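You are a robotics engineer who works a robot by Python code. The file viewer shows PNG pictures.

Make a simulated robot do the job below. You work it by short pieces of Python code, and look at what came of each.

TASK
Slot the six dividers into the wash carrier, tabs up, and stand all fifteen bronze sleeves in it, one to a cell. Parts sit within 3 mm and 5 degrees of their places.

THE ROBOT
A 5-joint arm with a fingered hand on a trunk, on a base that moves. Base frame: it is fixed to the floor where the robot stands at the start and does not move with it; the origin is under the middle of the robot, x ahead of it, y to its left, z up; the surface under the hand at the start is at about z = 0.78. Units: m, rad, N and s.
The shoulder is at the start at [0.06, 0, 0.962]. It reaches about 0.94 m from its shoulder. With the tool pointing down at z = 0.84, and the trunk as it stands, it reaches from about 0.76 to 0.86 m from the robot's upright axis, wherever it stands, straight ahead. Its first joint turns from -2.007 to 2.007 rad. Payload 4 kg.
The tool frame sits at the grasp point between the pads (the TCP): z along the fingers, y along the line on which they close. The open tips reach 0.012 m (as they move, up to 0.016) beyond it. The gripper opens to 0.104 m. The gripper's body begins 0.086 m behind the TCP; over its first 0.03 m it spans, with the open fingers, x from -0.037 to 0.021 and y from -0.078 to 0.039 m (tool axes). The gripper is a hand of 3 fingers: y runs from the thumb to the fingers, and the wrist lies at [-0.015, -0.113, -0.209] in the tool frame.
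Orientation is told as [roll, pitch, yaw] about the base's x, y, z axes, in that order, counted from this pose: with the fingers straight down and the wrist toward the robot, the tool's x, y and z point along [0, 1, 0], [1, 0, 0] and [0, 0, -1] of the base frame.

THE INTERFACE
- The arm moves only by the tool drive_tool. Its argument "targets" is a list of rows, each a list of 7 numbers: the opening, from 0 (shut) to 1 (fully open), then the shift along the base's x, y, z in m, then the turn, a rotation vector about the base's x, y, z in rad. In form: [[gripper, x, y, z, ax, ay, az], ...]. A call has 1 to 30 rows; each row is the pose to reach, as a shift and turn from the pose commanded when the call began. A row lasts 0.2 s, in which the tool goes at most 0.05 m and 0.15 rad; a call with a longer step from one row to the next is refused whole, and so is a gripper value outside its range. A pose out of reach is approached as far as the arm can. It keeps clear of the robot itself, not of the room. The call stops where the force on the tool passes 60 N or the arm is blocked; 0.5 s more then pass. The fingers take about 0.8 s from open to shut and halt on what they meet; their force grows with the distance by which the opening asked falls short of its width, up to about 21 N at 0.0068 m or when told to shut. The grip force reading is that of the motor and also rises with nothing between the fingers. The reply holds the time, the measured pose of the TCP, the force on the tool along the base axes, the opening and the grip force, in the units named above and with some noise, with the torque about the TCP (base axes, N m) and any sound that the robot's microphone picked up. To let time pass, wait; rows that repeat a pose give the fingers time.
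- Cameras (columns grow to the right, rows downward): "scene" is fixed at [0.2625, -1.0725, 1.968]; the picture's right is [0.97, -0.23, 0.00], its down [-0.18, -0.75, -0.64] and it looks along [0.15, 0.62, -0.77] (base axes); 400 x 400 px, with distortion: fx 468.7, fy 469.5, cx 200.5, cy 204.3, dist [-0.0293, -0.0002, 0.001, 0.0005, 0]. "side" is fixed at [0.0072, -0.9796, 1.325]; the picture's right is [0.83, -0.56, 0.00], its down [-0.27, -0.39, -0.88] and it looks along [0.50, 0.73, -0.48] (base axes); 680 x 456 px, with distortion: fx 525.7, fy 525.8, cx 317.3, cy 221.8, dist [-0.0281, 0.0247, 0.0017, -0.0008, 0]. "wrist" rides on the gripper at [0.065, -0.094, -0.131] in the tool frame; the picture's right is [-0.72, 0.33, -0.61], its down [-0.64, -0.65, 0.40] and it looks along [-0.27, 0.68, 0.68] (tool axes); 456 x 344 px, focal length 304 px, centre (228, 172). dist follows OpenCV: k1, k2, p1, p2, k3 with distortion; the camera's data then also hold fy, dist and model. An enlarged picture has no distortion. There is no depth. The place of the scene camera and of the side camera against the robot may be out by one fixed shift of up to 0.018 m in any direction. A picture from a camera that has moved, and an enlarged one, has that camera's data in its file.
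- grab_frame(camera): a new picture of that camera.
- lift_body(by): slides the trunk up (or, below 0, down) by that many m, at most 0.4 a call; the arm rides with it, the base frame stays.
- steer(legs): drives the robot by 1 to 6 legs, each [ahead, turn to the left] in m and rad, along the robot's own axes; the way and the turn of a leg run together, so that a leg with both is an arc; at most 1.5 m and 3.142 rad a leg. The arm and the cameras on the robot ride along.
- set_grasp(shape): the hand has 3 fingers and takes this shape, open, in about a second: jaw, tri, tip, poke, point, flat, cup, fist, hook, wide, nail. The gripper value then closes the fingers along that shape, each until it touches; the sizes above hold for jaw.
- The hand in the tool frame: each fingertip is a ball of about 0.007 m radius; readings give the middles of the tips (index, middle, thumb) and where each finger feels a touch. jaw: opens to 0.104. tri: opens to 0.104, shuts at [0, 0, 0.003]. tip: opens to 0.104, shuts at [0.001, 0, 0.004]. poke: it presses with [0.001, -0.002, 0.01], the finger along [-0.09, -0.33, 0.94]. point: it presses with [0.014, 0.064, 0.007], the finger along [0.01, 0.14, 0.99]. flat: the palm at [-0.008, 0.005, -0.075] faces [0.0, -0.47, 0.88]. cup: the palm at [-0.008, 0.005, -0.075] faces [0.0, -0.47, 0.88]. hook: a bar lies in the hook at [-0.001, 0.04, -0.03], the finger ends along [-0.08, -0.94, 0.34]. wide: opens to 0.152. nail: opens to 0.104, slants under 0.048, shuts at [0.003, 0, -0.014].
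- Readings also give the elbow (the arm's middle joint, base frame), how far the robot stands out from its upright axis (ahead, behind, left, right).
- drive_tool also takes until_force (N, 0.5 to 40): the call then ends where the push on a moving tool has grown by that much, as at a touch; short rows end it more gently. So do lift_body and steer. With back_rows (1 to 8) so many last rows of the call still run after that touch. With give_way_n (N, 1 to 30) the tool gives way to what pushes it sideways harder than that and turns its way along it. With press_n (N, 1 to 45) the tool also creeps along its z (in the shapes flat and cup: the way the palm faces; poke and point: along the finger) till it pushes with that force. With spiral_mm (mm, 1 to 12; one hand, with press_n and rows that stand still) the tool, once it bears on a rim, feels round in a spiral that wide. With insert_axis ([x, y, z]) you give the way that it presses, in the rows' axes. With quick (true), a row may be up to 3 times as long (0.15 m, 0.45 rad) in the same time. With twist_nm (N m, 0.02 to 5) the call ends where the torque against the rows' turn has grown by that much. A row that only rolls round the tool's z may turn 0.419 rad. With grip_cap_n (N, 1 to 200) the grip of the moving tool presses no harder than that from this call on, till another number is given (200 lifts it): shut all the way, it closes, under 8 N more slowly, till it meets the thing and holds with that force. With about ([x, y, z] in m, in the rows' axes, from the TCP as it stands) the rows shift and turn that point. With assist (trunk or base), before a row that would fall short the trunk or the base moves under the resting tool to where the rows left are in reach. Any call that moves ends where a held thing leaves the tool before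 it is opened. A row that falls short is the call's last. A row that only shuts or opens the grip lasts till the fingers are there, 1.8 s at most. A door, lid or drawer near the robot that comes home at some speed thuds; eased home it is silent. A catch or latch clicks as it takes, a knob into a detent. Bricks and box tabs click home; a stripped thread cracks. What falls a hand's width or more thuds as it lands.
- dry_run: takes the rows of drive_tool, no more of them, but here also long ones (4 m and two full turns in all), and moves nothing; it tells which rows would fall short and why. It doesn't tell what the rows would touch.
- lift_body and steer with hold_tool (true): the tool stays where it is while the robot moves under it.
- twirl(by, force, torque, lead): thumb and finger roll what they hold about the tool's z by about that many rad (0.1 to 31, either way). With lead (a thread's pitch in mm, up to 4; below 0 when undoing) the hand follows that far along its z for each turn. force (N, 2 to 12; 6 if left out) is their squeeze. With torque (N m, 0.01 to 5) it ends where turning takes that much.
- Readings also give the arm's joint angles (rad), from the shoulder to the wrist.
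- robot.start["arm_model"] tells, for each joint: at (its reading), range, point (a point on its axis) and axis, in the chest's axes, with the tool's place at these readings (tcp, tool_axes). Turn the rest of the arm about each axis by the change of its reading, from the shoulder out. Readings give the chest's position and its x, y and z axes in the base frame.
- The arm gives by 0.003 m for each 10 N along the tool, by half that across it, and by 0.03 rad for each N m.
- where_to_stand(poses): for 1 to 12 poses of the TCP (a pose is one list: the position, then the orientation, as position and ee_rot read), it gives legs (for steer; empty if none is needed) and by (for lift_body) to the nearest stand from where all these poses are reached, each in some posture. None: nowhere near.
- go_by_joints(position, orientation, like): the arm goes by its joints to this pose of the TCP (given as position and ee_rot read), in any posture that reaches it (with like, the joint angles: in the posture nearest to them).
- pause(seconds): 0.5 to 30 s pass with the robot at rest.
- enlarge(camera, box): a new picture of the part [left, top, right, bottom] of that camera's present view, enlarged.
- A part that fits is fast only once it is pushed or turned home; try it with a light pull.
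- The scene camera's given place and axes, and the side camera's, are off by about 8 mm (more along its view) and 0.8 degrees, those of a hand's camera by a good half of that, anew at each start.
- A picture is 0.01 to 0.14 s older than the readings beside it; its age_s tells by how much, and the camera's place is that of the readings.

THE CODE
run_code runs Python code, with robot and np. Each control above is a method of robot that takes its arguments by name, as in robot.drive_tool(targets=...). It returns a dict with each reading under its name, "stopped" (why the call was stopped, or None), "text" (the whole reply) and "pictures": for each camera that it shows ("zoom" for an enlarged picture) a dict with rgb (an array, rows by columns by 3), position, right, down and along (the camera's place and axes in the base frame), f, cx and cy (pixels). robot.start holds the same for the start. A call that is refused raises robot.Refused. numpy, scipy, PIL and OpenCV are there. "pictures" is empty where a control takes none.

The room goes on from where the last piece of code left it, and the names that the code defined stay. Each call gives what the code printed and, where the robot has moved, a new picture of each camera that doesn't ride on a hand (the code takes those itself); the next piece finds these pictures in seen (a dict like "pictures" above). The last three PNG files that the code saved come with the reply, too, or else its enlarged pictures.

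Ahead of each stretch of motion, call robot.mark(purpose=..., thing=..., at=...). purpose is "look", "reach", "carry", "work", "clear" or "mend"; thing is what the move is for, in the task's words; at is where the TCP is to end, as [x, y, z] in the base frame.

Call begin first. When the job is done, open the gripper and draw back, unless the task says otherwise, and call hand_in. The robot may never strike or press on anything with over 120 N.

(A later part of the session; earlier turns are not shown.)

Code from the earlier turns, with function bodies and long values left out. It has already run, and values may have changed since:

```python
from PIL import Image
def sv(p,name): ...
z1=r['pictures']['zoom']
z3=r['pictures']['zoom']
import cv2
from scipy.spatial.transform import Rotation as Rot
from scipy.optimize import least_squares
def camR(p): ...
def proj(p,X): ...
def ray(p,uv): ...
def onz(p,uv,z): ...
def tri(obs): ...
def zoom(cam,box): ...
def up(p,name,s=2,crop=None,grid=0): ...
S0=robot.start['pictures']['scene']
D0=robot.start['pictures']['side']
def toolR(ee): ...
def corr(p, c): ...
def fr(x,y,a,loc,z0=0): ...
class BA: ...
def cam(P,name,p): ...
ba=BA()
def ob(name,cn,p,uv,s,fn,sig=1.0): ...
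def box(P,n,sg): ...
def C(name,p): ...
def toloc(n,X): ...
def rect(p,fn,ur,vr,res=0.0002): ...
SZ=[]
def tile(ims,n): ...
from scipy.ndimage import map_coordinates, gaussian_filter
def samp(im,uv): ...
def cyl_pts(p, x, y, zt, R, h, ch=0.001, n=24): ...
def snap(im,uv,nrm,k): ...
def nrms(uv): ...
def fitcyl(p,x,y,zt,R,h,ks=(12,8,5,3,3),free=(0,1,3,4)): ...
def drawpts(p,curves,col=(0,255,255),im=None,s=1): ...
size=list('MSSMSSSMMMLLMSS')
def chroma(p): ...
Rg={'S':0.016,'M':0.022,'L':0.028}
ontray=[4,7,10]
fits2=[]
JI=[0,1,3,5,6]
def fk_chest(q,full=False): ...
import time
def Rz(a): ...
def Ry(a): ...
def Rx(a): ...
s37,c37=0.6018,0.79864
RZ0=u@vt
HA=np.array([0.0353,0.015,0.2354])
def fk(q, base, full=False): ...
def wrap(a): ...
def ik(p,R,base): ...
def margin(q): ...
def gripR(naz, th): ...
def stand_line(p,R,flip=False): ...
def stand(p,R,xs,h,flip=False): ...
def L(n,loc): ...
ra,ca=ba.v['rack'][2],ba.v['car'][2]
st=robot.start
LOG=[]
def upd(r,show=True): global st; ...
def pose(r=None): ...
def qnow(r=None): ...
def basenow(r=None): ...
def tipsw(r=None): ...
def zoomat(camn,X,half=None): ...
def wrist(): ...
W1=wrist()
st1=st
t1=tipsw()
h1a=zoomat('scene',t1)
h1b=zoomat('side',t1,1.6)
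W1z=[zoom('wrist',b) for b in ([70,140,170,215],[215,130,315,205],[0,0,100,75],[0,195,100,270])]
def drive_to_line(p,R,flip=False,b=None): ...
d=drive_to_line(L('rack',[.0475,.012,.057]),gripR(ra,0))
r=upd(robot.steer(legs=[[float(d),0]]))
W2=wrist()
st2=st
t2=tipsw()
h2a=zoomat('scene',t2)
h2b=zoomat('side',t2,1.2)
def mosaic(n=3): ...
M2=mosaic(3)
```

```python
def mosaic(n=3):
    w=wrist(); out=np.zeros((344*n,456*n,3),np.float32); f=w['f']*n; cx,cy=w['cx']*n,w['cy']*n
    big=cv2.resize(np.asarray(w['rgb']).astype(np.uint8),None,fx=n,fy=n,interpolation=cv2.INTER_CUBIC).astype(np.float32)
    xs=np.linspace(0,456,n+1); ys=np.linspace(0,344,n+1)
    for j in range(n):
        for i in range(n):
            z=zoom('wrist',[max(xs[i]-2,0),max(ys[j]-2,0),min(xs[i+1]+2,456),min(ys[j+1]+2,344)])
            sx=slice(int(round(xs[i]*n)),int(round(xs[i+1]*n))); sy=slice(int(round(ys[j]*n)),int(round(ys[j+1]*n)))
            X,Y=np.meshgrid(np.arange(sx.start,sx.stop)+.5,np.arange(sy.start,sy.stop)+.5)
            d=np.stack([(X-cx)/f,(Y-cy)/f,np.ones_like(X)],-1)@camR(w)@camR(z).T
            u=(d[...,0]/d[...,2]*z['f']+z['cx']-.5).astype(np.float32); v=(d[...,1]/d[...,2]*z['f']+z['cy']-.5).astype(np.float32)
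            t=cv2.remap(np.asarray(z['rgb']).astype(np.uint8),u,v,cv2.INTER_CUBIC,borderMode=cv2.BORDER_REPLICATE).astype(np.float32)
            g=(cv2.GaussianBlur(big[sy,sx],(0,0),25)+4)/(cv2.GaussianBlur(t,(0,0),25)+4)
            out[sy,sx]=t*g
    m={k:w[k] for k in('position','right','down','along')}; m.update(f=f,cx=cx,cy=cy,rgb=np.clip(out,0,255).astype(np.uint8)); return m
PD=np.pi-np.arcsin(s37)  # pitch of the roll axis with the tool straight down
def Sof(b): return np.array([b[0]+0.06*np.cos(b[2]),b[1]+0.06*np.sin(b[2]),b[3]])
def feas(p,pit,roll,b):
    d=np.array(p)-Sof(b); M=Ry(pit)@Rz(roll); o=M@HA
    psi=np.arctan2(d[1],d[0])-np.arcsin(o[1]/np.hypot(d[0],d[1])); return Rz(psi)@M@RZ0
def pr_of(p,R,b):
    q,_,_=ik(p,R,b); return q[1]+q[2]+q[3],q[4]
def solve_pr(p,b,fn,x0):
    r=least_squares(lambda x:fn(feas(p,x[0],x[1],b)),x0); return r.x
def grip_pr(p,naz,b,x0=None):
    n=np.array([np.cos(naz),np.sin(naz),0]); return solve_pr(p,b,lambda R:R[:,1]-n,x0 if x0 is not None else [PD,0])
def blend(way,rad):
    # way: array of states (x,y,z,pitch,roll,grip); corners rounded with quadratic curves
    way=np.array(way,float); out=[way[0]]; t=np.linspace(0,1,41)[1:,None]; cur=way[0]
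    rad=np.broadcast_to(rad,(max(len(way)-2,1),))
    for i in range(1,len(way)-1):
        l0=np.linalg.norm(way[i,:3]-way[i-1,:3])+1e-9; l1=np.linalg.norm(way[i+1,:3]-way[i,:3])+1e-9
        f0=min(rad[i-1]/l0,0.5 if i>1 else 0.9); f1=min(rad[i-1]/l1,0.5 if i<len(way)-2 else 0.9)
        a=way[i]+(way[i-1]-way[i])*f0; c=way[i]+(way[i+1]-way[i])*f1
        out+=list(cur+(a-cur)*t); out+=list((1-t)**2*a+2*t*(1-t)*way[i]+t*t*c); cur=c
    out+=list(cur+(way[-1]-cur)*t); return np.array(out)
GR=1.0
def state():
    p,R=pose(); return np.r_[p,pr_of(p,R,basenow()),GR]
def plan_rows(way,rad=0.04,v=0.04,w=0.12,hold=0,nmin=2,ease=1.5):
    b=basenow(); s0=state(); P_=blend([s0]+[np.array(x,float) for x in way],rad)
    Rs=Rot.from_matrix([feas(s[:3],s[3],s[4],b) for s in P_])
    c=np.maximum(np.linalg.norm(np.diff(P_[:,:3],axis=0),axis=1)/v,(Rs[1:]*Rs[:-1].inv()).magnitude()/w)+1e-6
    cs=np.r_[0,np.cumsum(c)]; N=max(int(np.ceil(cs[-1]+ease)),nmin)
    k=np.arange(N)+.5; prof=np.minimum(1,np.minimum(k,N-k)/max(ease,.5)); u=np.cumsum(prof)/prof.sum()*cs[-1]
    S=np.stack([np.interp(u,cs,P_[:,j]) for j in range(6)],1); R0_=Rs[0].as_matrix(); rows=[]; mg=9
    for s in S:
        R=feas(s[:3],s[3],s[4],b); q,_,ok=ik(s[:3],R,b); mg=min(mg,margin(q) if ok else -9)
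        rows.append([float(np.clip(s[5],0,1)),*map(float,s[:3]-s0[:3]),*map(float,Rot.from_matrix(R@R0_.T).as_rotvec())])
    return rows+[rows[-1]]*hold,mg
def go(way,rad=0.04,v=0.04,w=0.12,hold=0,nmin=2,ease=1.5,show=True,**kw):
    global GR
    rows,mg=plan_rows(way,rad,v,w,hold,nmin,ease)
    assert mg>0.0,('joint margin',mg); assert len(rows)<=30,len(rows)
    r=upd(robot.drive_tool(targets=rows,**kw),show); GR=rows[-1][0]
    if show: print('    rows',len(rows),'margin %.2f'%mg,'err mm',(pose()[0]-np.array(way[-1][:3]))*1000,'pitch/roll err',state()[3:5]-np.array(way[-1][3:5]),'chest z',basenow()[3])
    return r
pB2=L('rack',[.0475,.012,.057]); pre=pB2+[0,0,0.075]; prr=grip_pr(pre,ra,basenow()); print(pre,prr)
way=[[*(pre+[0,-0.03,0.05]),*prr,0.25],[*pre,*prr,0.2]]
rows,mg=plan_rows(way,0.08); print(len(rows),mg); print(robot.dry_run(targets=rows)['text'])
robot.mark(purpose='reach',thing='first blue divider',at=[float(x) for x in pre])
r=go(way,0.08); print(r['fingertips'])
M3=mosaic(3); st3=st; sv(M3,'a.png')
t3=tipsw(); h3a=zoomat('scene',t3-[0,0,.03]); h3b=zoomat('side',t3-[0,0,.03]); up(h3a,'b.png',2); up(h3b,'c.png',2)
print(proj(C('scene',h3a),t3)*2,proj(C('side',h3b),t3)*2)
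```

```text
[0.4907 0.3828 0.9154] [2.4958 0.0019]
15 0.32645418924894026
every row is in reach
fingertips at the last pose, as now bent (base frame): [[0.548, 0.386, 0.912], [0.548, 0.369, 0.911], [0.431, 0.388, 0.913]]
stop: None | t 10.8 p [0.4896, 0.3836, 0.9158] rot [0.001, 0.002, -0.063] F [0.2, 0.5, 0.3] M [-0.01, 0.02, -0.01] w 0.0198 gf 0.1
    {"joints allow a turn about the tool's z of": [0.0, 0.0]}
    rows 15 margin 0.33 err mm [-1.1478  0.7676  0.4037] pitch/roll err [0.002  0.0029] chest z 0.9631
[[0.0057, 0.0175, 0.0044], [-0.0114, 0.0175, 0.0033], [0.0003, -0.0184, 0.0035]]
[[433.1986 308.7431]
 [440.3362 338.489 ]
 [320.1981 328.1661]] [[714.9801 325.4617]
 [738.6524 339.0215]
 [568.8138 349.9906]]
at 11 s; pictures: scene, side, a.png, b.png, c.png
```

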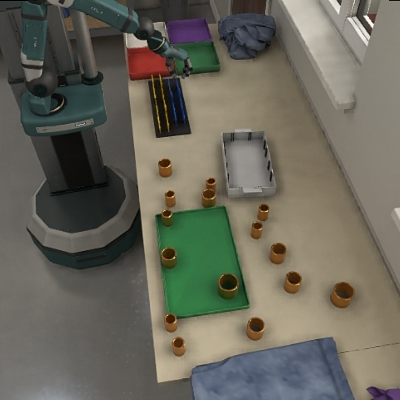

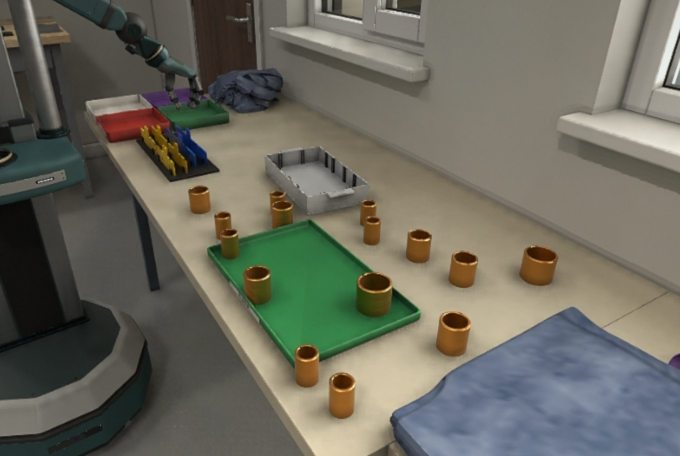

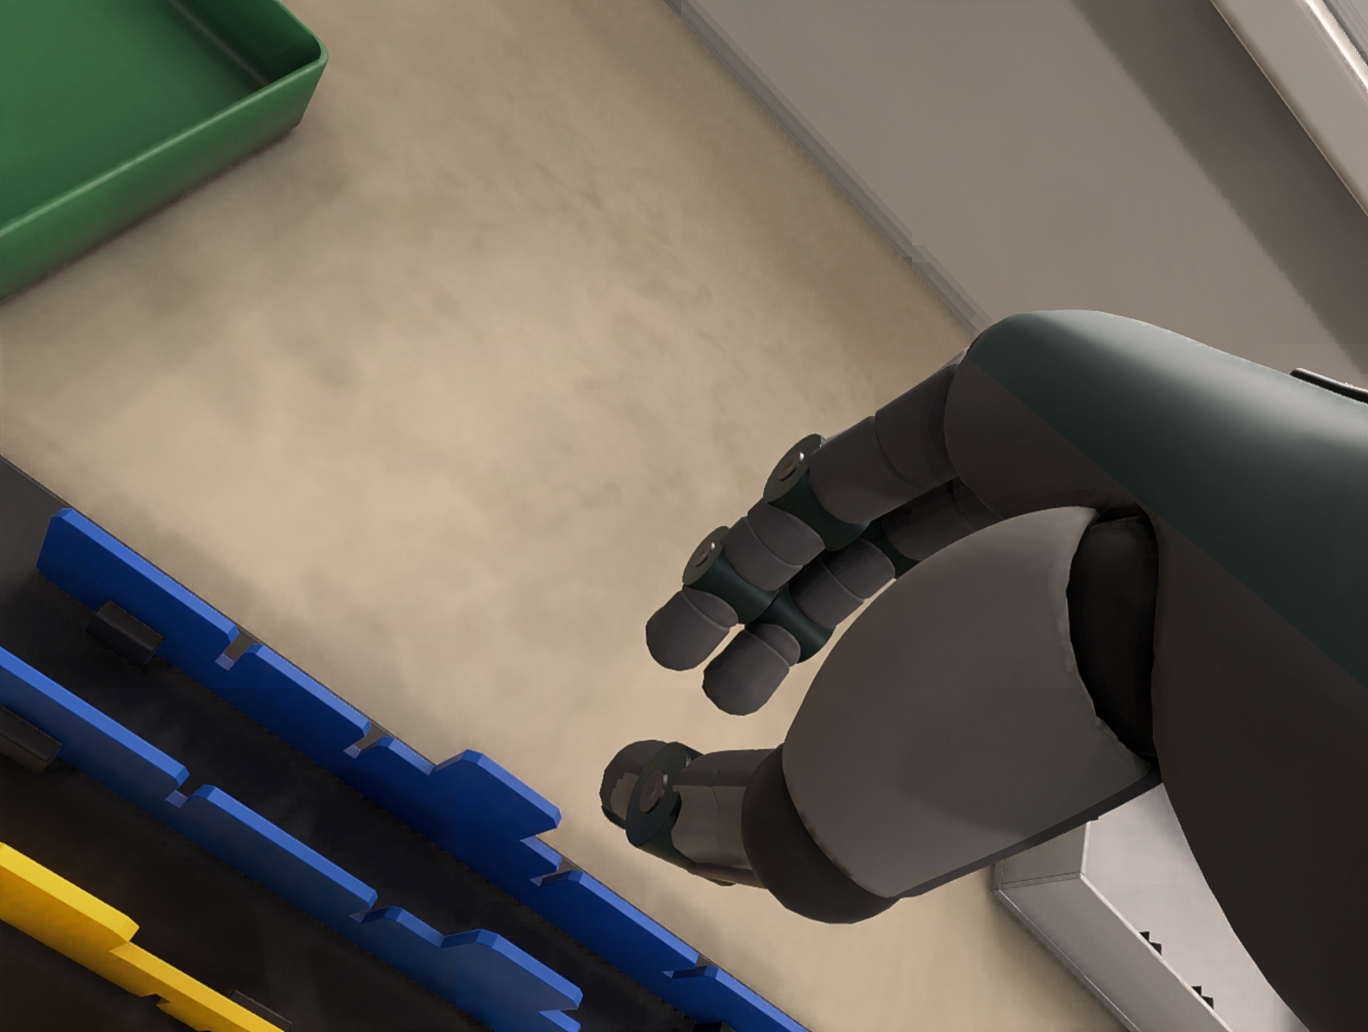

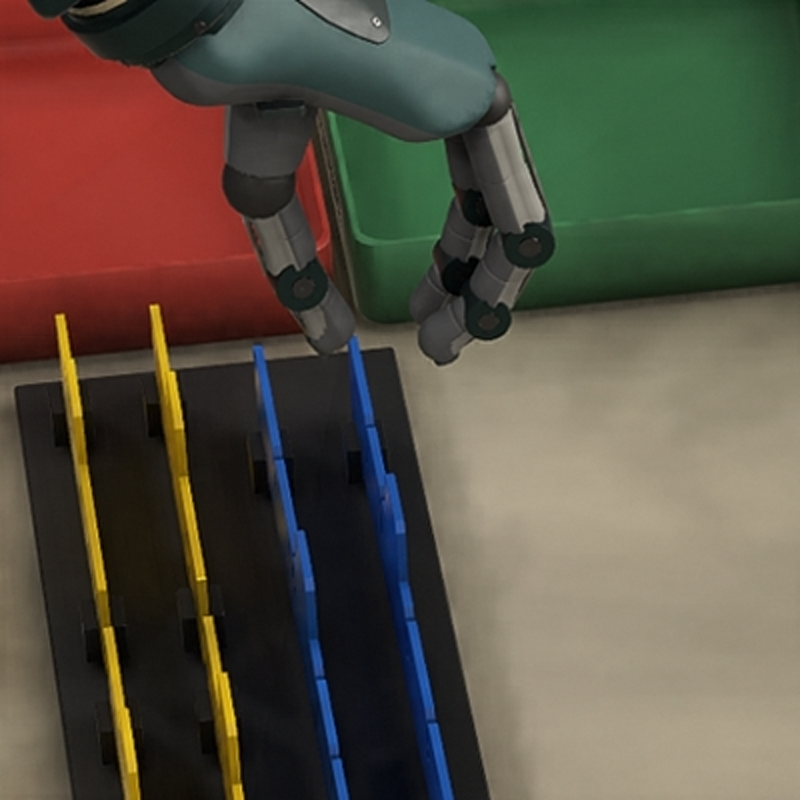

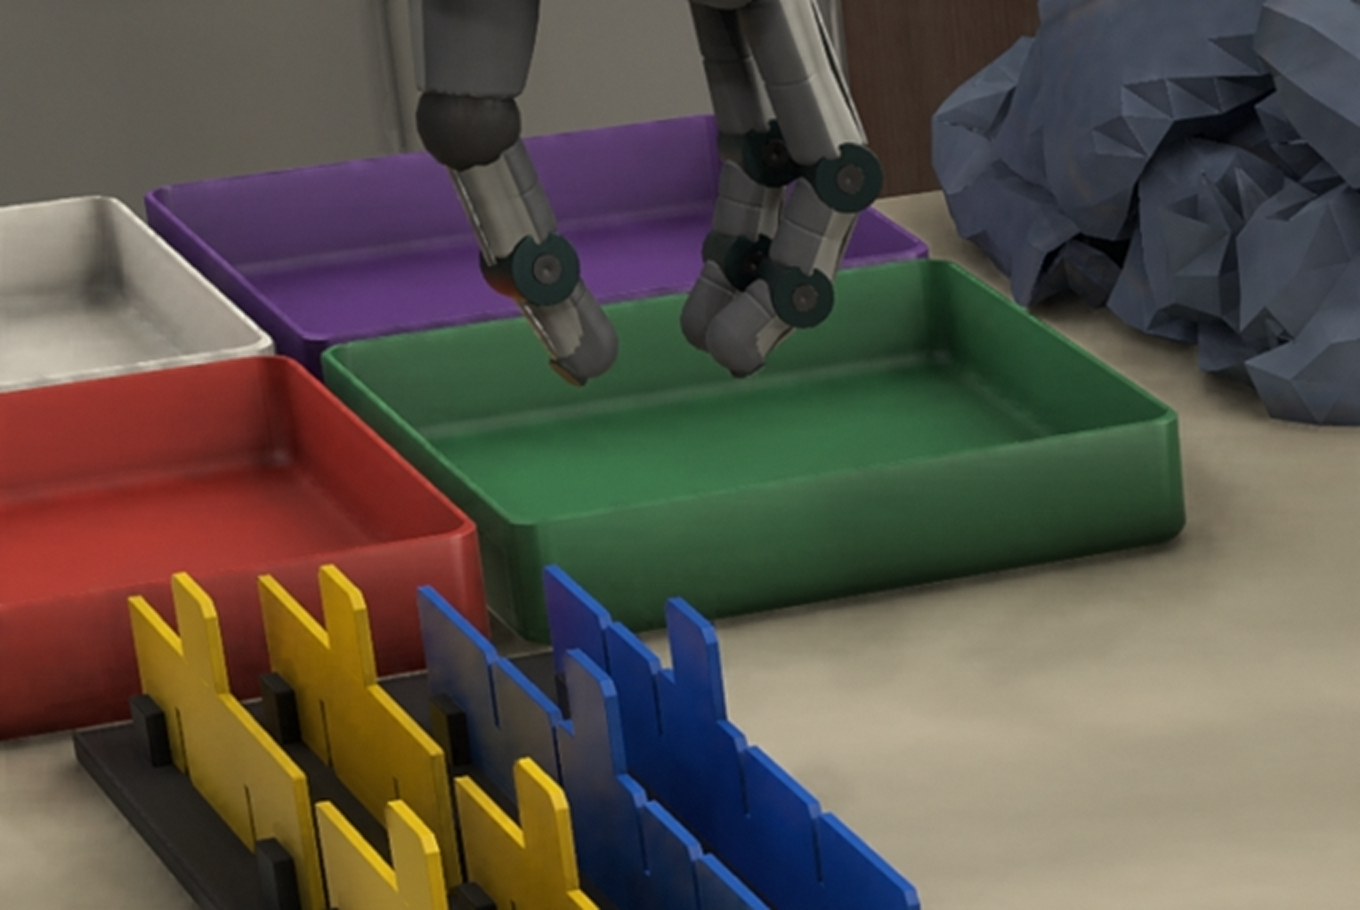

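```python
def wcam(P,p,stn=None):
    c=P['wr']; M=camR(p); pos=np.array(p['position'])+M.T@c[:3]; M=Rot.from_rotvec(c[3:]).as_matrix().T@M
    if stn is not None and stn in P:
        e=P[stn]; pos=pos+e[:3]; M=M@Rot.from_rotvec(e[3:]).as_matrix().T
    q=dict(p); q['position']=pos; q['right'],q['down'],q['along']=M; return q
def camf(cn):
    if cn in('scene','side'): return lambda P,p:cam(P,cn,p)
    return lambda P,p:wcam(P,p,cn)
def CC(cn,p): return camf(cn)(ba.v,p)
def setobs(name,f):
    ba.obs=[o for o in ba.obs if o[0]!=name]+[(name,f)]
def ob(name,cn,p,uv,s,fn,sig=1.0):
    uv=np.array(uv,float)/s; cf=camf(cn); setobs(name,lambda P:(proj(cf(P,p),fn(P))-uv)/sig)
def station(n): ba.add(n,np.zeros(6),[.0004]*3+[.001]*3)
ba.add('wr',np.zeros(6),[.004]*3+[.006]*3)
for n in('w1','w2','w3'): station(n)
def fitcyl2(p,x,y,zt,R,h=0.049,ks=(14,8,5,3,3)):
    im=chroma(p); v=np.array([x,y,0.]); H,Wd=im.shape[:2]
    for k in ks:
        cs=[proj(p,c) for c in cyl_pts(p,v[0],v[1],zt,R,h)]; N=np.vstack([nrms(c) for c in cs]); U=np.vstack(cs)
        N*=np.sign(((U-proj(p,[v[0],v[1],zt-h/2]))*N).sum(1))[:,None]
        E,g=snap(im,U,N,k); wt=np.minimum(g/np.percentile(g,70),1)**2*((U>3).all(1)&(U[:,0]<Wd-3)&(U[:,1]<H-3))
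        r=least_squares(lambda w:np.r_[(((proj(p,np.vstack(cyl_pts(p,w[0],w[1],zt,R,h)))-E)*N).sum(1)+w[2]*1000)*wt,w[2]*1000],v,loss='cauchy',f_scale=max(k/5,.5),x_scale=0.001); v=r.x
    return v,np.median(np.abs(r.fun))
ba.add('slv',np.array([f[0][:2] for f in fits2]).ravel()); ba.add('tray',[0.003],0.002)
def smid(P,i): return np.r_[P['slv'][2*i:2*i+2],P['z0'][0]+0.0245+(P['tray'][0] if i in ontray else 0)]
def sleeve_obs(i,cn,p,ks=(14,8,5,3,3),sig=0.7,init=None):
    q=CC(cn,p); m=smid(ba.v,i)
    if init is not None: m=np.r_[onz(q,[init],m[2]+0.0245)[0,:2],m[2]]
    v,e=fitcyl2(q,m[0],m[1],m[2]+0.0245,Rg[size[i]],ks=ks)
    ob('s%d %s'%(i,cn),cn,p,proj(q,[v[0],v[1],m[2]]),1,lambda P:smid(P,i),sig); return cyl_pts(q,v[0],v[1],m[2]+0.0245,Rg[size[i]],0.049),q
for i,(a,b) in enumerate(SZ):
    sleeve_obs(i,'scene',a,(6,4,3,3),1.0 if i in(1,3) else 0.5); sleeve_obs(i,'side',b,(8,5,3,3),2 if i in(1,2,3,5) else 0.7)
cv=[]
for i,u in {1:(202,516),3:(359,545),2:(402,878),4:(607,845),5:(432,224),6:(561,295),8:(660,247),9:(758,240),11:(749,112)}.items():
    c,q=sleeve_obs(i,'w2',M2,(8,5,3,3),0.8,u); cv+=c
Image.fromarray(drawpts(q,cv)).save('a.png')
sleeve_obs(12,'w1',W1z[0],(10,5,3,3),1.0,(219,142))
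tp1,tp2,tp3=tipsw(st1),tipsw(st2),tipsw(st3)
ob('t1 sd','side',h1b,[[885,522],[204,360]],2,lambda P:tp1[1:],3); ob('t1 sc','scene',h1a,[[530,550],[100,137]],2,lambda P:tp1[1:],3)
ob('t2 sd','side',h2b,[[848,509],[320,403]],2,lambda P:tp2[1:],2); ob('t2 sc','scene',h2a,[[503,499],[178,236]],2,lambda P:tp2[1:],2)
ob('t3 sd','side',h3b,[[710,320],[736,342],[584,345]],2,lambda P:tp3,2); ob('t3 sc','scene',h3a,[[432,308],[440,337],[330,328]],2,lambda P:tp3,2)
ob('t3 w','w0',M3,[[681,636],[738,680],[640,781]],1,lambda P:tp3,4); ob('t2 w','w0',M2,[[739,497],[790,543]],1,lambda P:tp2[:2],4)
ob('car w2','w2',M2,[[284,397],[232,99],[252,448]],1,lambda P:box(P,'car',[[-1,-1,1],[1,-1,1],[-1,-1,0]]),1.0)
ob('car w3','w3',M3,[[1081,877],[995,891]],1,lambda P:box(P,'car',[[-1,1,1],[-1,1,0]]),1.2)
t0=time.time(); P=ba.solve(); print(time.time()-t0)
for k in P: print(k,P[k],ba.sd[k])
```

```text
tips sc rms 0.56 max 0.94
tips sd rms 0.81 max 1.21
car sc rms 1.11 max 2.05
car sd rms 1.30 max 3.67
rack sc rms 0.31 max 0.74
rack sd rms 0.41 max 0.66
s0 scene rms 0.37 max 0.45
s0 side rms 0.49 max 0.61
s1 scene rms 0.77 max 1.07
s1 side rms 0.51 max 0.64
s2 scene rms 0.91 max 1.11
s2 side rms 0.34 max 0.42
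s3 scene rms 0.32 max 0.41
s3 side rms 0.36 max 0.50
s4 scene rms 0.26 max 0.35
s4 side rms 0.35 max 0.46
s5 scene rms 0.57 max 0.80
s5 side rms 0.20 max 0.27
s6 scene rms 0.67 max 0.72
s6 side rms 0.31 max 0.40
s7 scene rms 0.45 max 0.54
s7 side rms 0.49 max 0.62
s8 scene rms 0.21 max 0.30
s8 side rms 0.20 max 0.28
s9 scene rms 0.13 max 0.18
s9 side rms 0.41 max 0.55
s10 scene rms 0.13 max 0.15
s10 side rms 0.16 max 0.22
s11 scene rms 0.16 max 0.21
s11 side rms 0.32 max 0.43
s12 scene rms 0.25 max 0.33
s12 side rms 0.18 max 0.25
s13 scene rms 0.14 max 0.15
s13 side rms 0.13 max 0.18
s14 scene rms 0.46 max 0.64
s14 side rms 0.38 max 0.48
s1 w2 rms 0.41 max 0.53
s3 w2 rms 0.21 max 0.28
s2 w2 rms 0.83 max 0.83
s4 w2 rms 0.77 max 1.07
s5 w2 rms 0.74 max 1.02
s6 w2 rms 1.50 max 1.75
s8 w2 rms 0.69 max 0.97
s9 w2 rms 0.57 max 0.80
s11 w2 rms 1.11 max 1.56
s12 w1 rms 0.10 max 0.10
t1 sd rms 0.96 max 1.65
t1 sc rms 0.50 max 0.80
t2 sd rms 1.28 max 1.75
t2 sc rms 1.07 max 1.97
t3 sd rms 1.69 max 3.15
t3 sc rms 0.93 max 1.94
t3 w rms 1.82 max 4.09
t2 w rms 1.12 max 1.91
car w2 rms 1.52 max 2.54
car w3 rms 1.42 max 2.66
7.495478391647339
shift [-0.0053 -0.0072  0.0023] [0.0045 0.0045 0.0046]
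scene [ 0.0012 -0.0031  0.0044 -0.0096  0.0125  0.0161] [0.0045 0.0045 0.0046 0.0015 0.0014 0.0005]
side [-0.0038 -0.0005 -0.0032 -0.005   0.0024  0.0024] [0.0045 0.0045 0.0045 0.0006 0.0009 0.0006]
z0 [0.7814] [0.0004]
car [ 0.6496 -0.0144 -0.164   0.1554  0.2694  0.0451] [0.0005 0.0005 0.001  0.0003 0.0004 0.0002]
rack [ 0.4416  0.3728 -0.0624  0.1312  0.3431  0.0058] [0.0004 0.0009 0.0011 0.0003 0.0009 0.0003]
wr [-0.0014 -0.0029 -0.0025  0.0045 -0.008   0.0074] [0.0006 0.0006 0.0006 0.0018 0.0019 0.0014]
w1 [ 0.0001  0.      0.      0.0001 -0.0002  0.0001] [0.0004 0.0004 0.0004 0.0009 0.0009 0.001 ]
w2 [ 0.0002 -0.0005  0.0002 -0.0012  0.0003  0.0001] [0.0003 0.0004 0.0004 0.0009 0.0009 0.0009]
w3 [-0.0002  0.0003 -0.0004  0.0013  0.0008 -0.0001] [0.0004 0.0004 0.0004 0.0009 0.0009 0.0009]
slv [ 0.3694  0.0238  0.5029 -0.0901  0.3618 -0.1144  0.4834 -0.1428  0.3389 -0.1933  0.6381 -0.2362  0.5981 -0.2978  0.3187 -0.3389  0.6343 -0.3924  0.644
 -0.4943  0.4625 -0.4676  0.7652 -0.5621  0.5018 -0.6036  0.287  -0.5371  0.295  -0.6065] [0.0004 0.0006 0.0005 0.0005 0.0004 0.0005 0.0005 0.0005 0.0004 0.0005 0.0006 0.0006 0.0006 0.0005 0.0004 0.0005 0.0007 0.0006 0.0008 0.0006 0.0005 0.0005
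 0.001  0.0007 0.0006 0.0006 0.0005 0.0006 0.0005 0.0006]
tray [0.0048] [0.0002]
at 11 s; pictures: a.png
```

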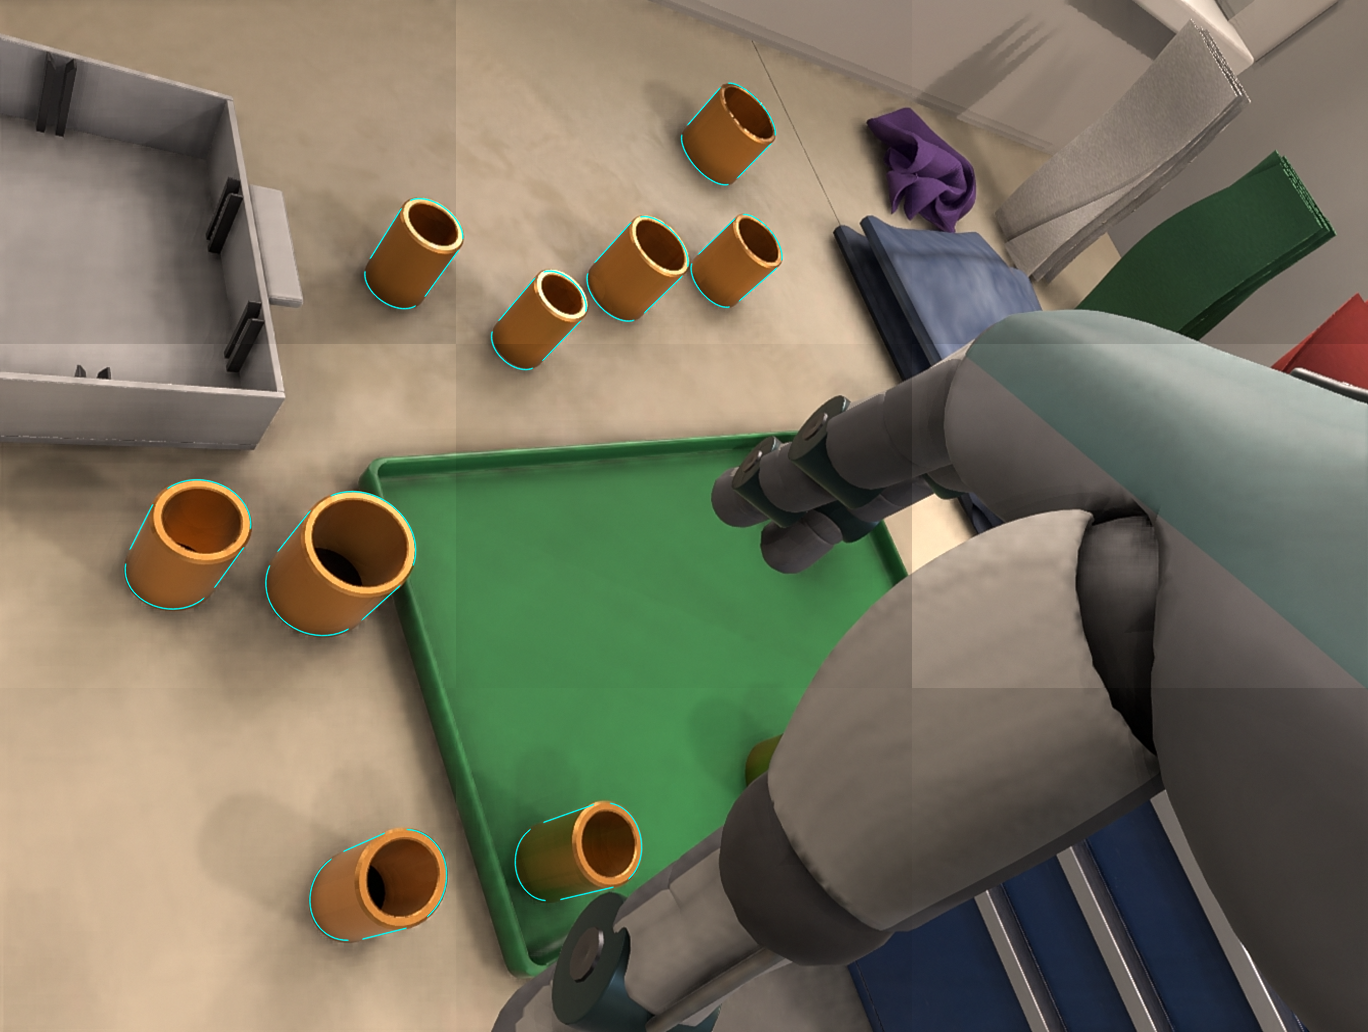

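```python
# plate frame: X normal, Y along, Z up from the bottom edge. dims: L,H,tab top,tab half width,thickness,slot half width
ba.add('dimB',[0.2625,0.036,0.058,0.015,0.003,0.002],[.001,.001,.001,.001,.0002,.0004]); ba.add('dimY',[0.1485,0.036,0.058,0.015,0.003,0.002],[.001,.001,.001,.001,.0002,.0004])
ba.add('gy',[-0.0705,-0.0195,0.0435,0.0825],0.0004); ba.add('gx',[-0.0375,0.0255],0.0004)
def plate_segs(P,kind):
    Lg,H,T,tw,t,sw=P['dim'+kind]; h=Lg/2; c=0.0035
    if kind=='B':
        s=P['gy']; tc=(s[1]+s[2])/2; S=[((-h+c,0),(h-c,0)),((h,c),(h,H-c)),((-h,H-c),(-h,c))]
        e=[h-c,s[3]+.005,s[3]-.005,s[2]+.005,s[2]-.005,tc+tw+.001,tc-tw-.001,s[1]+.005,s[1]-.005,s[0]+.005,s[0]-.005,-h+c]
        S+=[((e[i],H),(e[i+1],H)) for i in range(0,12,2)]
        for y in s: S+=[((y+sw,H-c),(y+sw,H/2+.001)),((y-sw,H/2+.001),(y-sw,H-c))]
    else:
        s=P['gx']; tc=(s[0]+s[1])/2; S=[((h,c),(h,H-.001)),((-h,H-.001),(-h,c)),((h-.001,H),(tc+tw+.001,H)),((tc-tw-.001,H),(-h+.001,H))]
        e=[-h+c,s[0]-.005,s[0]+.005,s[1]-.005,s[1]+.005,h-c]; S+=[((e[i],0),(e[i+1],0)) for i in range(0,6,2)]
        for y in s: S+=[((y+sw,H/2-.001),(y+sw,c)),((y-sw,c),(y-sw,H/2-.001))]
    S+=[((tc+tw,H+.001),(tc+tw,T-c)),((tc+tw-c,T),(tc-tw+c,T)),((tc-tw,T-c),(tc-tw,H+.001))]
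    return np.array(S),t   # counter-clockwise in (Y,Z)
def T6(v): return np.array(v[:3]),Rz(v[5])@Ry(v[4])@Rx(v[3])
def colch(p,kind):
    key='_c'+kind
    im=gaussian_filter(np.asarray(p['rgb']).astype(float),(0.6,0.6,0)); r,g,b=im[...,0],im[...,1],im[...,2]
    return im,((b-r)/(im.sum(2)+30) if kind=='B' else (np.minimum(r,g*1.25)-b)/(im.sum(2)+30))
THR={'B':(0.10,0.04),'Y':(0.27,0.2)}
def plate_edges(q,P,kind,posef,k,step=7):
    S,t=plate_segs(P,kind); o,R=posef(P); cl=R.T@(np.array(q['position'])-o); near=np.sign(cl[0])
    im,ch=colch(q,kind); H,Wd=ch.shape; idx=[];tt=[];sd=[]
    for i,(a,b) in enumerate(S):
        n2=np.array([b[1]-a[1],a[0]-b[0]]); side=-near if n2@(cl[1:]-a)>0 else near
        X=np.array([[side*t/2,*a],[side*t/2,*b]])@R.T+o
        if (((X-q['position'])@q['along'])<0.02).any(): continue
        U=proj(q,X); m=int(np.clip(np.linalg.norm(U[1]-U[0])/step,2,40))
        idx+=[i]*m; tt+=list((np.arange(m)+.5)/m); sd+=[side]*m
    idx,tt,sd=np.array(idx),np.array(tt),np.array(sd)
    def pts(P,sel=slice(None),dt=0,dn=0):
        S,t=plate_segs(P,kind); o,R=posef(P); a,b=S[idx[sel],0],S[idx[sel],1]; d=(b-a)/np.linalg.norm(b-a,axis=1)[:,None]
        return np.c_[sd[sel]*t/2,a+(b-a)*tt[sel,None]+d*dt+np.c_[d[:,1],-d[:,0]]*dn]@R.T+o
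    U=proj(q,pts(P)); tg=proj(q,pts(P,dt=.0005))-U; tg/=np.linalg.norm(tg,axis=1)[:,None]; N=np.c_[-tg[:,1],tg[:,0]]
    N*=np.sign(((proj(q,pts(P,dn=.0005))-U)*N).sum(1))[:,None]
    s=np.arange(-k-4,k+4.01,.25); XY=U[:,None,:]+s[None,:,None]*N[:,None,:]
    pc=samp(ch[...,None],XY)[...,0]; pi=samp(im,XY); hi,lo=THR[kind]
    g=np.linalg.norm(pi[:,20:-12]-pi[:,12:-20],axis=2); ss=s[16:-16]
    okc=(pc[:,4:-28]>hi)&(pc[:,28:-4]<lo)&(pc[:,32:]<lo)
    g=g*okc*np.exp(-.5*(ss/k)**2); j=g.argmax(1); E=U+ss[j][:,None]*N
    sel=np.where((g.max(1)>6)&(j>0)&(j<len(ss)-1)&(E>5).all(1)&(E[:,0]<Wd-5)&(E[:,1]<H-5))[0]
    return (lambda P:pts(P,sel)),E[sel],N[sel]
def rob(r,c): return r/np.sqrt(1+(r/c)**2)**0.9
DBG={}
def plate_obs(name,cn,p,kind,posef,k,B=None,sig=1.0):
    B=B or ba; cf=camf(cn); PP={**ba.v,**B.v}; f,E,N=plate_edges(cf(PP,p),PP,kind,posef,k); DBG[name]=E
    B.obs=[o for o in B.obs if o[0]!=name]
    if len(E)<3: return
    w=1/sig/np.sqrt(max(len(E)/25,1)); c=max(k/3,1.0)
    def res(P):
        P={**ba.v,**P} if B is not ba else P
        return rob(((proj(cf(P,p),f(P))-E)*N).sum(1),c)*w
    B.obs.append((name,res))
def plate_curves(P,kind,posef):
    S,t=plate_segs(P,kind); o,R=posef(P)
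    return [np.c_[[s*t/2]*2,sg]@R.T+o for sg in S for s in(-1,1)]
def dots(im,E,s=1,col=(255,0,0)):
    for e in E: cv2.circle(im,(int((e[0]*s-.5)*16),int((e[1]*s-.5)*16)),24,col,-1,cv2.LINE_AA,4)
    return im
RK={'B2':(.0475,0,0),'B1':(.016,0,np.pi),'Y1':(-.0475,-.0845,0),'Y2':(-.016,-.0845,np.pi),'Y3':(-.0475,.0835,np.pi),'Y4':(-.016,.0835,0)}
for n,(x,y,a) in RK.items(): ba.add(n,[x,y,0,a],[.001,.003,.02,.006])
def rackpose(n):
    def f(P):
        x,y,a=P['rack'][:3]; v=P[n]; return fr(x,y,a,[v[0],v[1],P['rack'][5]],P['z0'][0])[0],Rz(a)@Ry(v[2])@Rz(v[3])
    return f
for k in (7,4,3):
    for n in RK:
        plate_obs(n+' sc','scene',z1,n[0],rackpose(n),min(k,3),sig=0.7); plate_obs(n+' sd','side',z3,n[0],rackpose(n),min(k,4),sig=0.7)
    for n in('B1','B2'): plate_obs(n+' w3','w3',M3,'B',rackpose(n),k*2,sig=1.0)
    P=ba.solve(show=False)
for k in P:
    if k!='slv': print(k,P[k]*1000,ba.sd[k]*1000)
q=CC('w3',M3); im=drawpts(q,sum([plate_curves(P,n[0],rackpose(n)) for n in RK],[]))
for n in('B1','B2'): dots(im,DBG[n+' w3'])
Image.fromarray(im[430:,:900]).resize((1575,1053)).save('a.png')
q=CC('side',z3); im=drawpts(q,sum([plate_curves(P,n[0],rackpose(n)) for n in RK],[]),s=2)
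for n in RK: dots(im,DBG[n+' sd'],2)
Image.fromarray(im).save('b.png')
```

```text
shift [-5.1434 -7.319   2.1575] [4.512  4.4819 4.6101]
scene [ 1.3795 -3.1914  4.0408 -9.2829 12.8156 16.0698] [4.515  4.4675 4.6051 1.3022 1.2728 0.5095]
side [-3.8385 -0.3949 -2.9952 -4.8816  2.5003  2.4167] [4.4868 4.4619 4.4948 0.5281 0.7928 0.5631]
z0 [781.5841] [0.3982]
car [ 649.4082  -14.5703 -164.4222  155.3146  269.5946   45.0016] [0.4677 0.4866 0.9658 0.3065 0.4151 0.2019]
rack [441.4176 372.3378 -62.4805 131.1158 342.9749   6.077 ] [0.3247 0.6859 0.9904 0.2889 0.7777 0.2326]
wr [-1.5676 -2.701  -1.9858  4.7313 -7.1148  7.1115] [0.4914 0.5051 0.4774 1.6553 1.6677 1.2104]
w1 [ 0.1032  0.0969 -0.0097  0.22   -0.2163  0.1799] [0.3591 0.3679 0.3892 0.9095 0.904  0.9741]
w2 [ 0.1552 -0.3988  0.3605 -1.0982  0.0904 -0.0271] [0.3255 0.3467 0.3637 0.8525 0.8715 0.8316]
w3 [-0.1493  0.1354 -0.5644  0.9891  0.8164 -0.0921] [0.3318 0.3692 0.3605 0.9183 0.908  0.8451]
tray [4.757] [0.2449]
dimB [263.2457  36.1822  58.2713  14.9235   3.0653   2.0079] [0.59   0.2444 0.4189 0.2462 0.1375 0.1773]
dimY [148.7154  36.3227  58.3476  14.9617   3.1101   1.9568] [0.7899 0.2232 0.3526 0.4069 0.1245 0.3992]
gy [-70.6103 -19.5983  43.4444  82.5361] [0.3243 0.3088 0.2914 0.273 ]
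gx [-37.4969  25.5281] [0.3798 0.3798]
B2 [48.4567  0.9466 -4.5973 -0.5651] [0.2004 0.5915 4.2853 1.1247]
B1 [  16.4535    0.9131   -2.9366 3141.7686] [0.1861 0.6813 4.232  1.2259]
Y1 [-47.6206 -83.2414  -2.5551   0.6974] [0.1844 0.8442 4.5176 1.7351]
Y2 [ -15.5609  -82.9802   -2.2012 3141.4825] [0.1904 0.7721 4.3935 1.8747]
Y3 [ -47.6754   84.7914   -2.6793 3143.1147] [0.2373 0.9612 4.704  1.8019]
Y4 [-15.7475  84.6575  -1.823    1.6175] [0.2421 0.8942 5.0111 1.8819]
at 11 s; pictures: a.png, b.png
```

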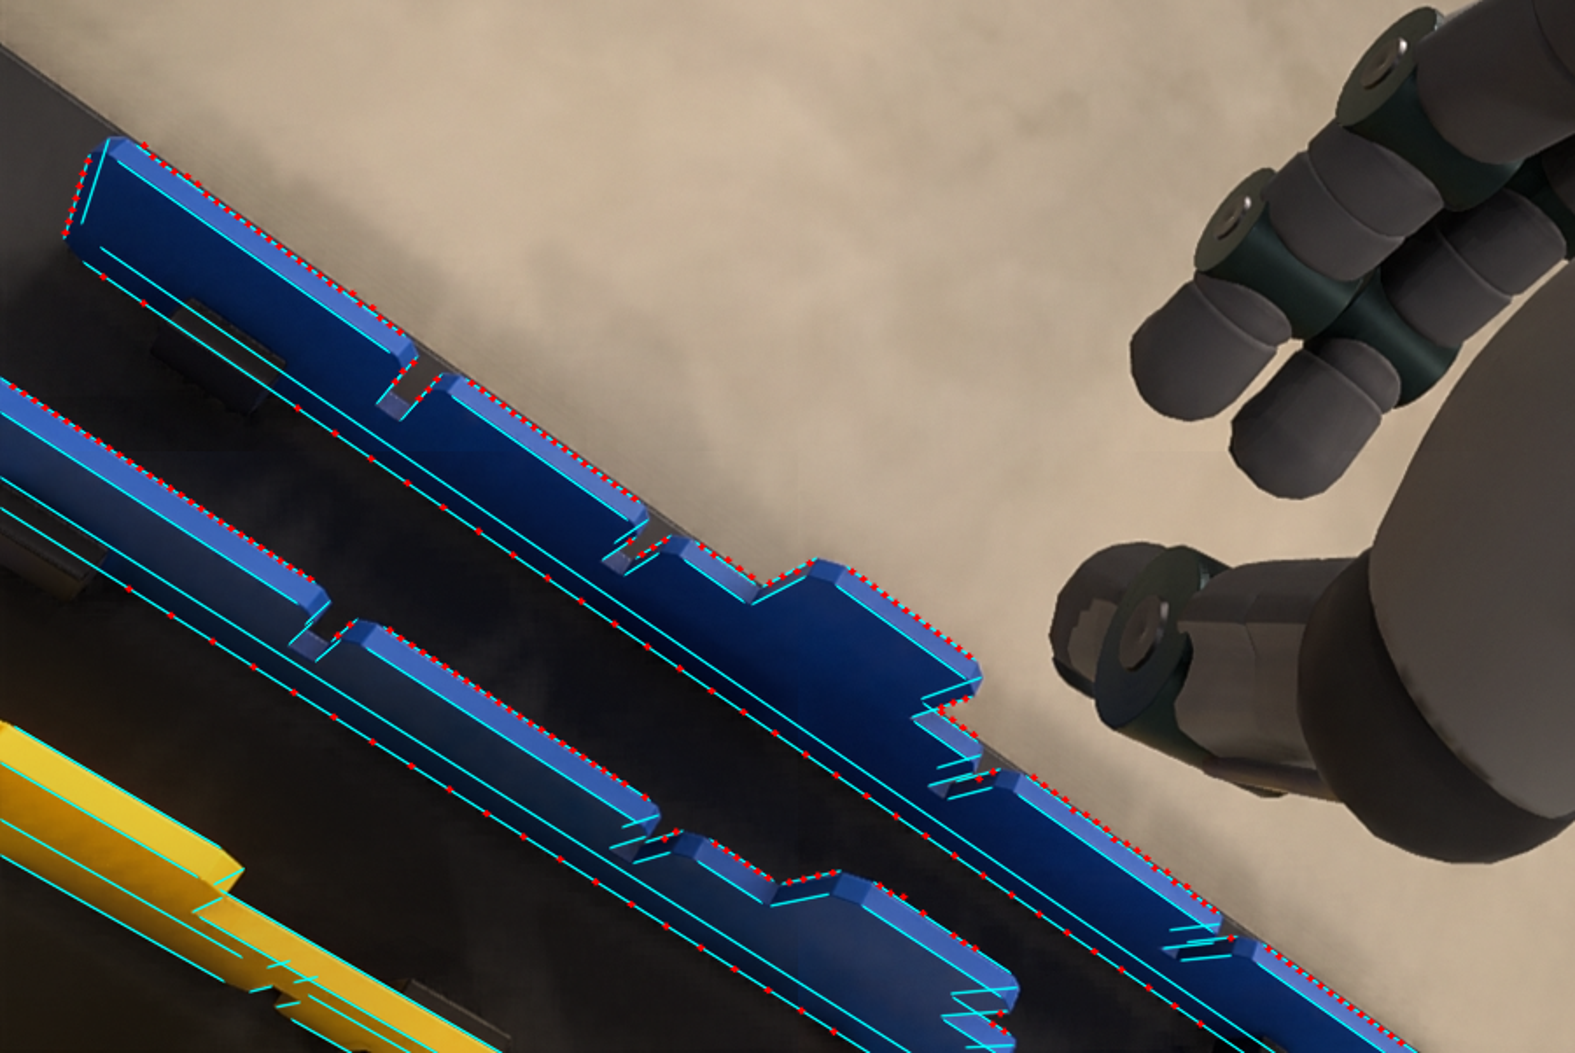

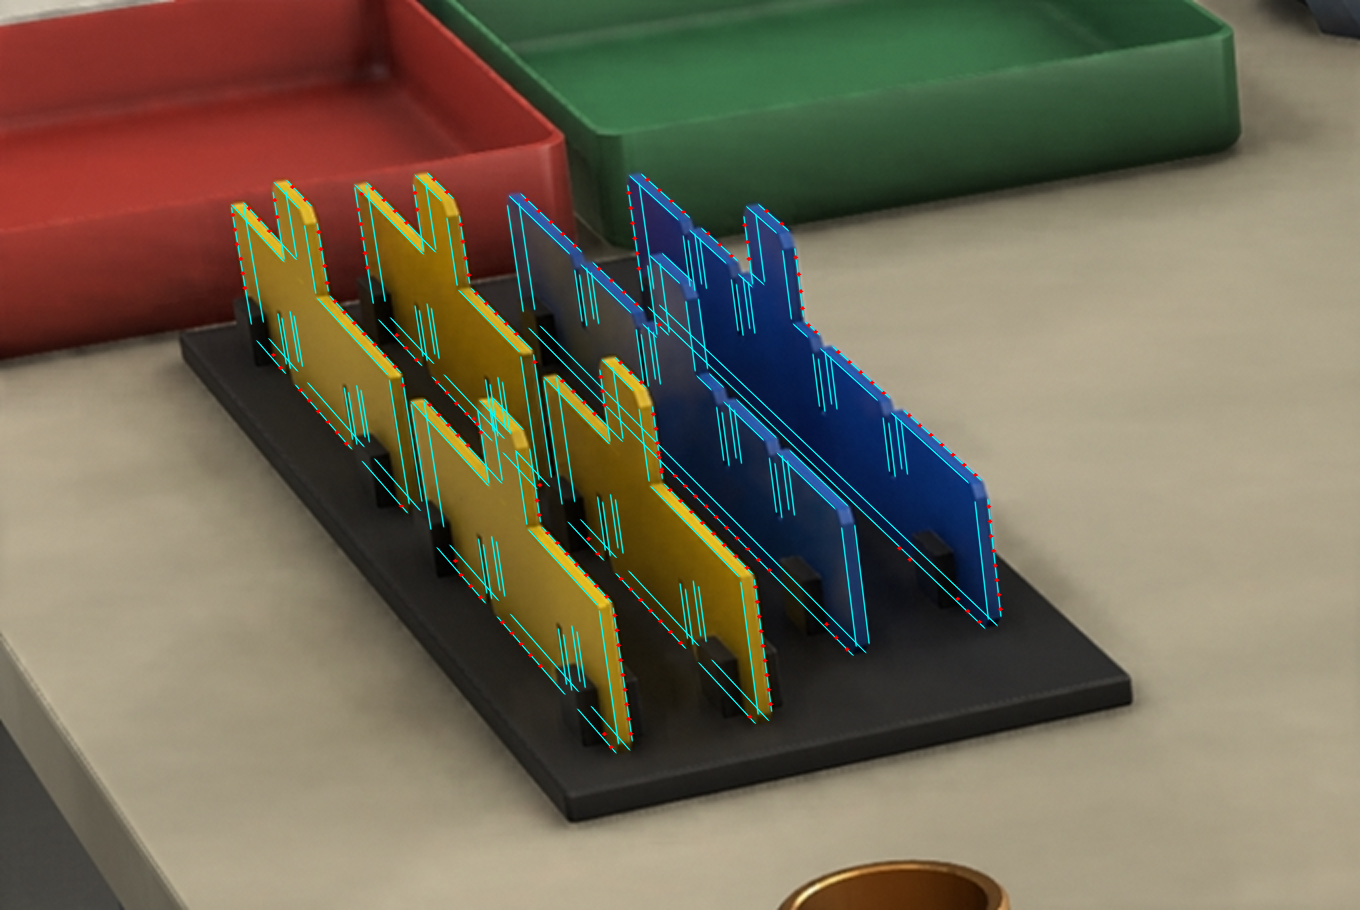

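```python
def onplate(n,loc):
    o,R=rackpose(n)(ba.v); return o+R@np.array(loc)
g=onplate('B2',[0,0.014,0.052]); naz=ba.v['rack'][2]+ba.v['B2'][3]; prr=grip_pr(g,naz,basenow()); print(g,prr)
robot.mark(purpose='reach',thing='first blue divider',at=[float(x) for x in g])
r=go([[*(g+[0,0,.025]),*prr,0.16],[*g,*prr,0.16]],0.02,v=0.025)
def grip(val,n=1,**kw):
    global GR
    r=upd(robot.drive_tool(targets=[[val,0,0,0,0,0,0]]*n,**kw)); GR=val; print('    tips',r['fingertips']); return r
o,Rp=rackpose('B2')(ba.v); print('tips in plate frame',(tipsw()-o)@Rp*1000)
r=grip(0.0); print(r['text']); print('tips in plate frame',(tipsw()-o)@Rp*1000)
M4=mosaic(3); st4=st; sv(M4,'a.png')
h4a=zoomat('scene',g); h4b=zoomat('side',g); up(h4a,'b.png',2); up(h4b,'c.png',2)
```

```text
[0.4905 0.3842 0.8397] [2.4958 0.0068]
stop: None | t 12.2 p [0.4911, 0.3837, 0.8394] rot [0.001, -0.006, -0.061] F [0.5, 1.0, 0.2] M [0.02, 0.01, -0.02] w 0.0151 gf 0.0
    {"joints allow a turn about the tool's z of": [0.0, 0.0]}
    rows 5 margin 0.40 err mm [ 0.6176 -0.5441 -0.2607] pitch/roll err [-0.006  -0.0037] chest z 0.9631
tips in plate frame [[ 15.9432  19.1309  48.0634]
 [ 16.3759   3.1318  48.0479]
 [-15.1453  13.0667  48.6138]]
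stop: None | t 13.3 p [0.4911, 0.3836, 0.8395] rot [0.001, -0.006, -0.061] F [-0.6, 0.6, 0.3] M [0.0, 0.02, -0.04] w 0.0002 gf 21.2
    {'mean force': [0.14, -0.02, 0.24], 'touch': [[0.0039, 0.0012, 0.0043], [-0.0106, 0.0007, 0.0027], [-0.0007, -0.0022, 0.0029]], "joints allow a turn about the tool's z of": [0.0, 0.0]}
    tips [[0.0044, 0.0054, 0.0048], [-0.0107, 0.0062, 0.0027], [-0.0002, -0.0073, 0.0034]]
time: 13.3
position: [0.4911, 0.3836, 0.8395]
ee_rot: [0.001, -0.006, -0.061]
wrist_force: [-0.6, 0.6, 0.3]
mean force: [0.14, -0.02, 0.24]
moment: [0.0, 0.02, -0.04]
grip_width: 0.0002
grip_force: 21.2
shape: jaw
fingertips: [[0.0044, 0.0054, 0.0048], [-0.0107, 0.0062, 0.0027], [-0.0002, -0.0073, 0.0034]]
touch: [[0.0039, 0.0012, 0.0043], [-0.0106, 0.0007, 0.0027], [-0.0007, -0.0022, 0.0029]]
joint angles: [-1.497, 0.232, 0.0, 2.166, 0.0, 0.093, 0.003]
elbow: [0.1102, 0.3912, 1.2812]
joints allow a turn about the tool's z of: [0.0, 0.0]
trunk travel left (down, up): [-0.475, 0.515]
robot x, y, heading: [-0.0001, 0.4604, -1.554]
stands out: [0.286, 0.286, 0.545, 0.326]
chest position: [-0.0063, 0.4576, 0.9631]
chest axes: [[0.0147, -0.9999, 0.0], [0.9999, 0.0147, -0.0003], [0.0003, 0.0, 1.0]]
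tips in plate frame [[ 6.054  17.812  47.0483]
 [ 6.8819  2.7115 49.1342]
 [-6.6386 13.1846 48.4259]]
at 13 s; pictures: scene, side, a.png, b.png, c.png
```

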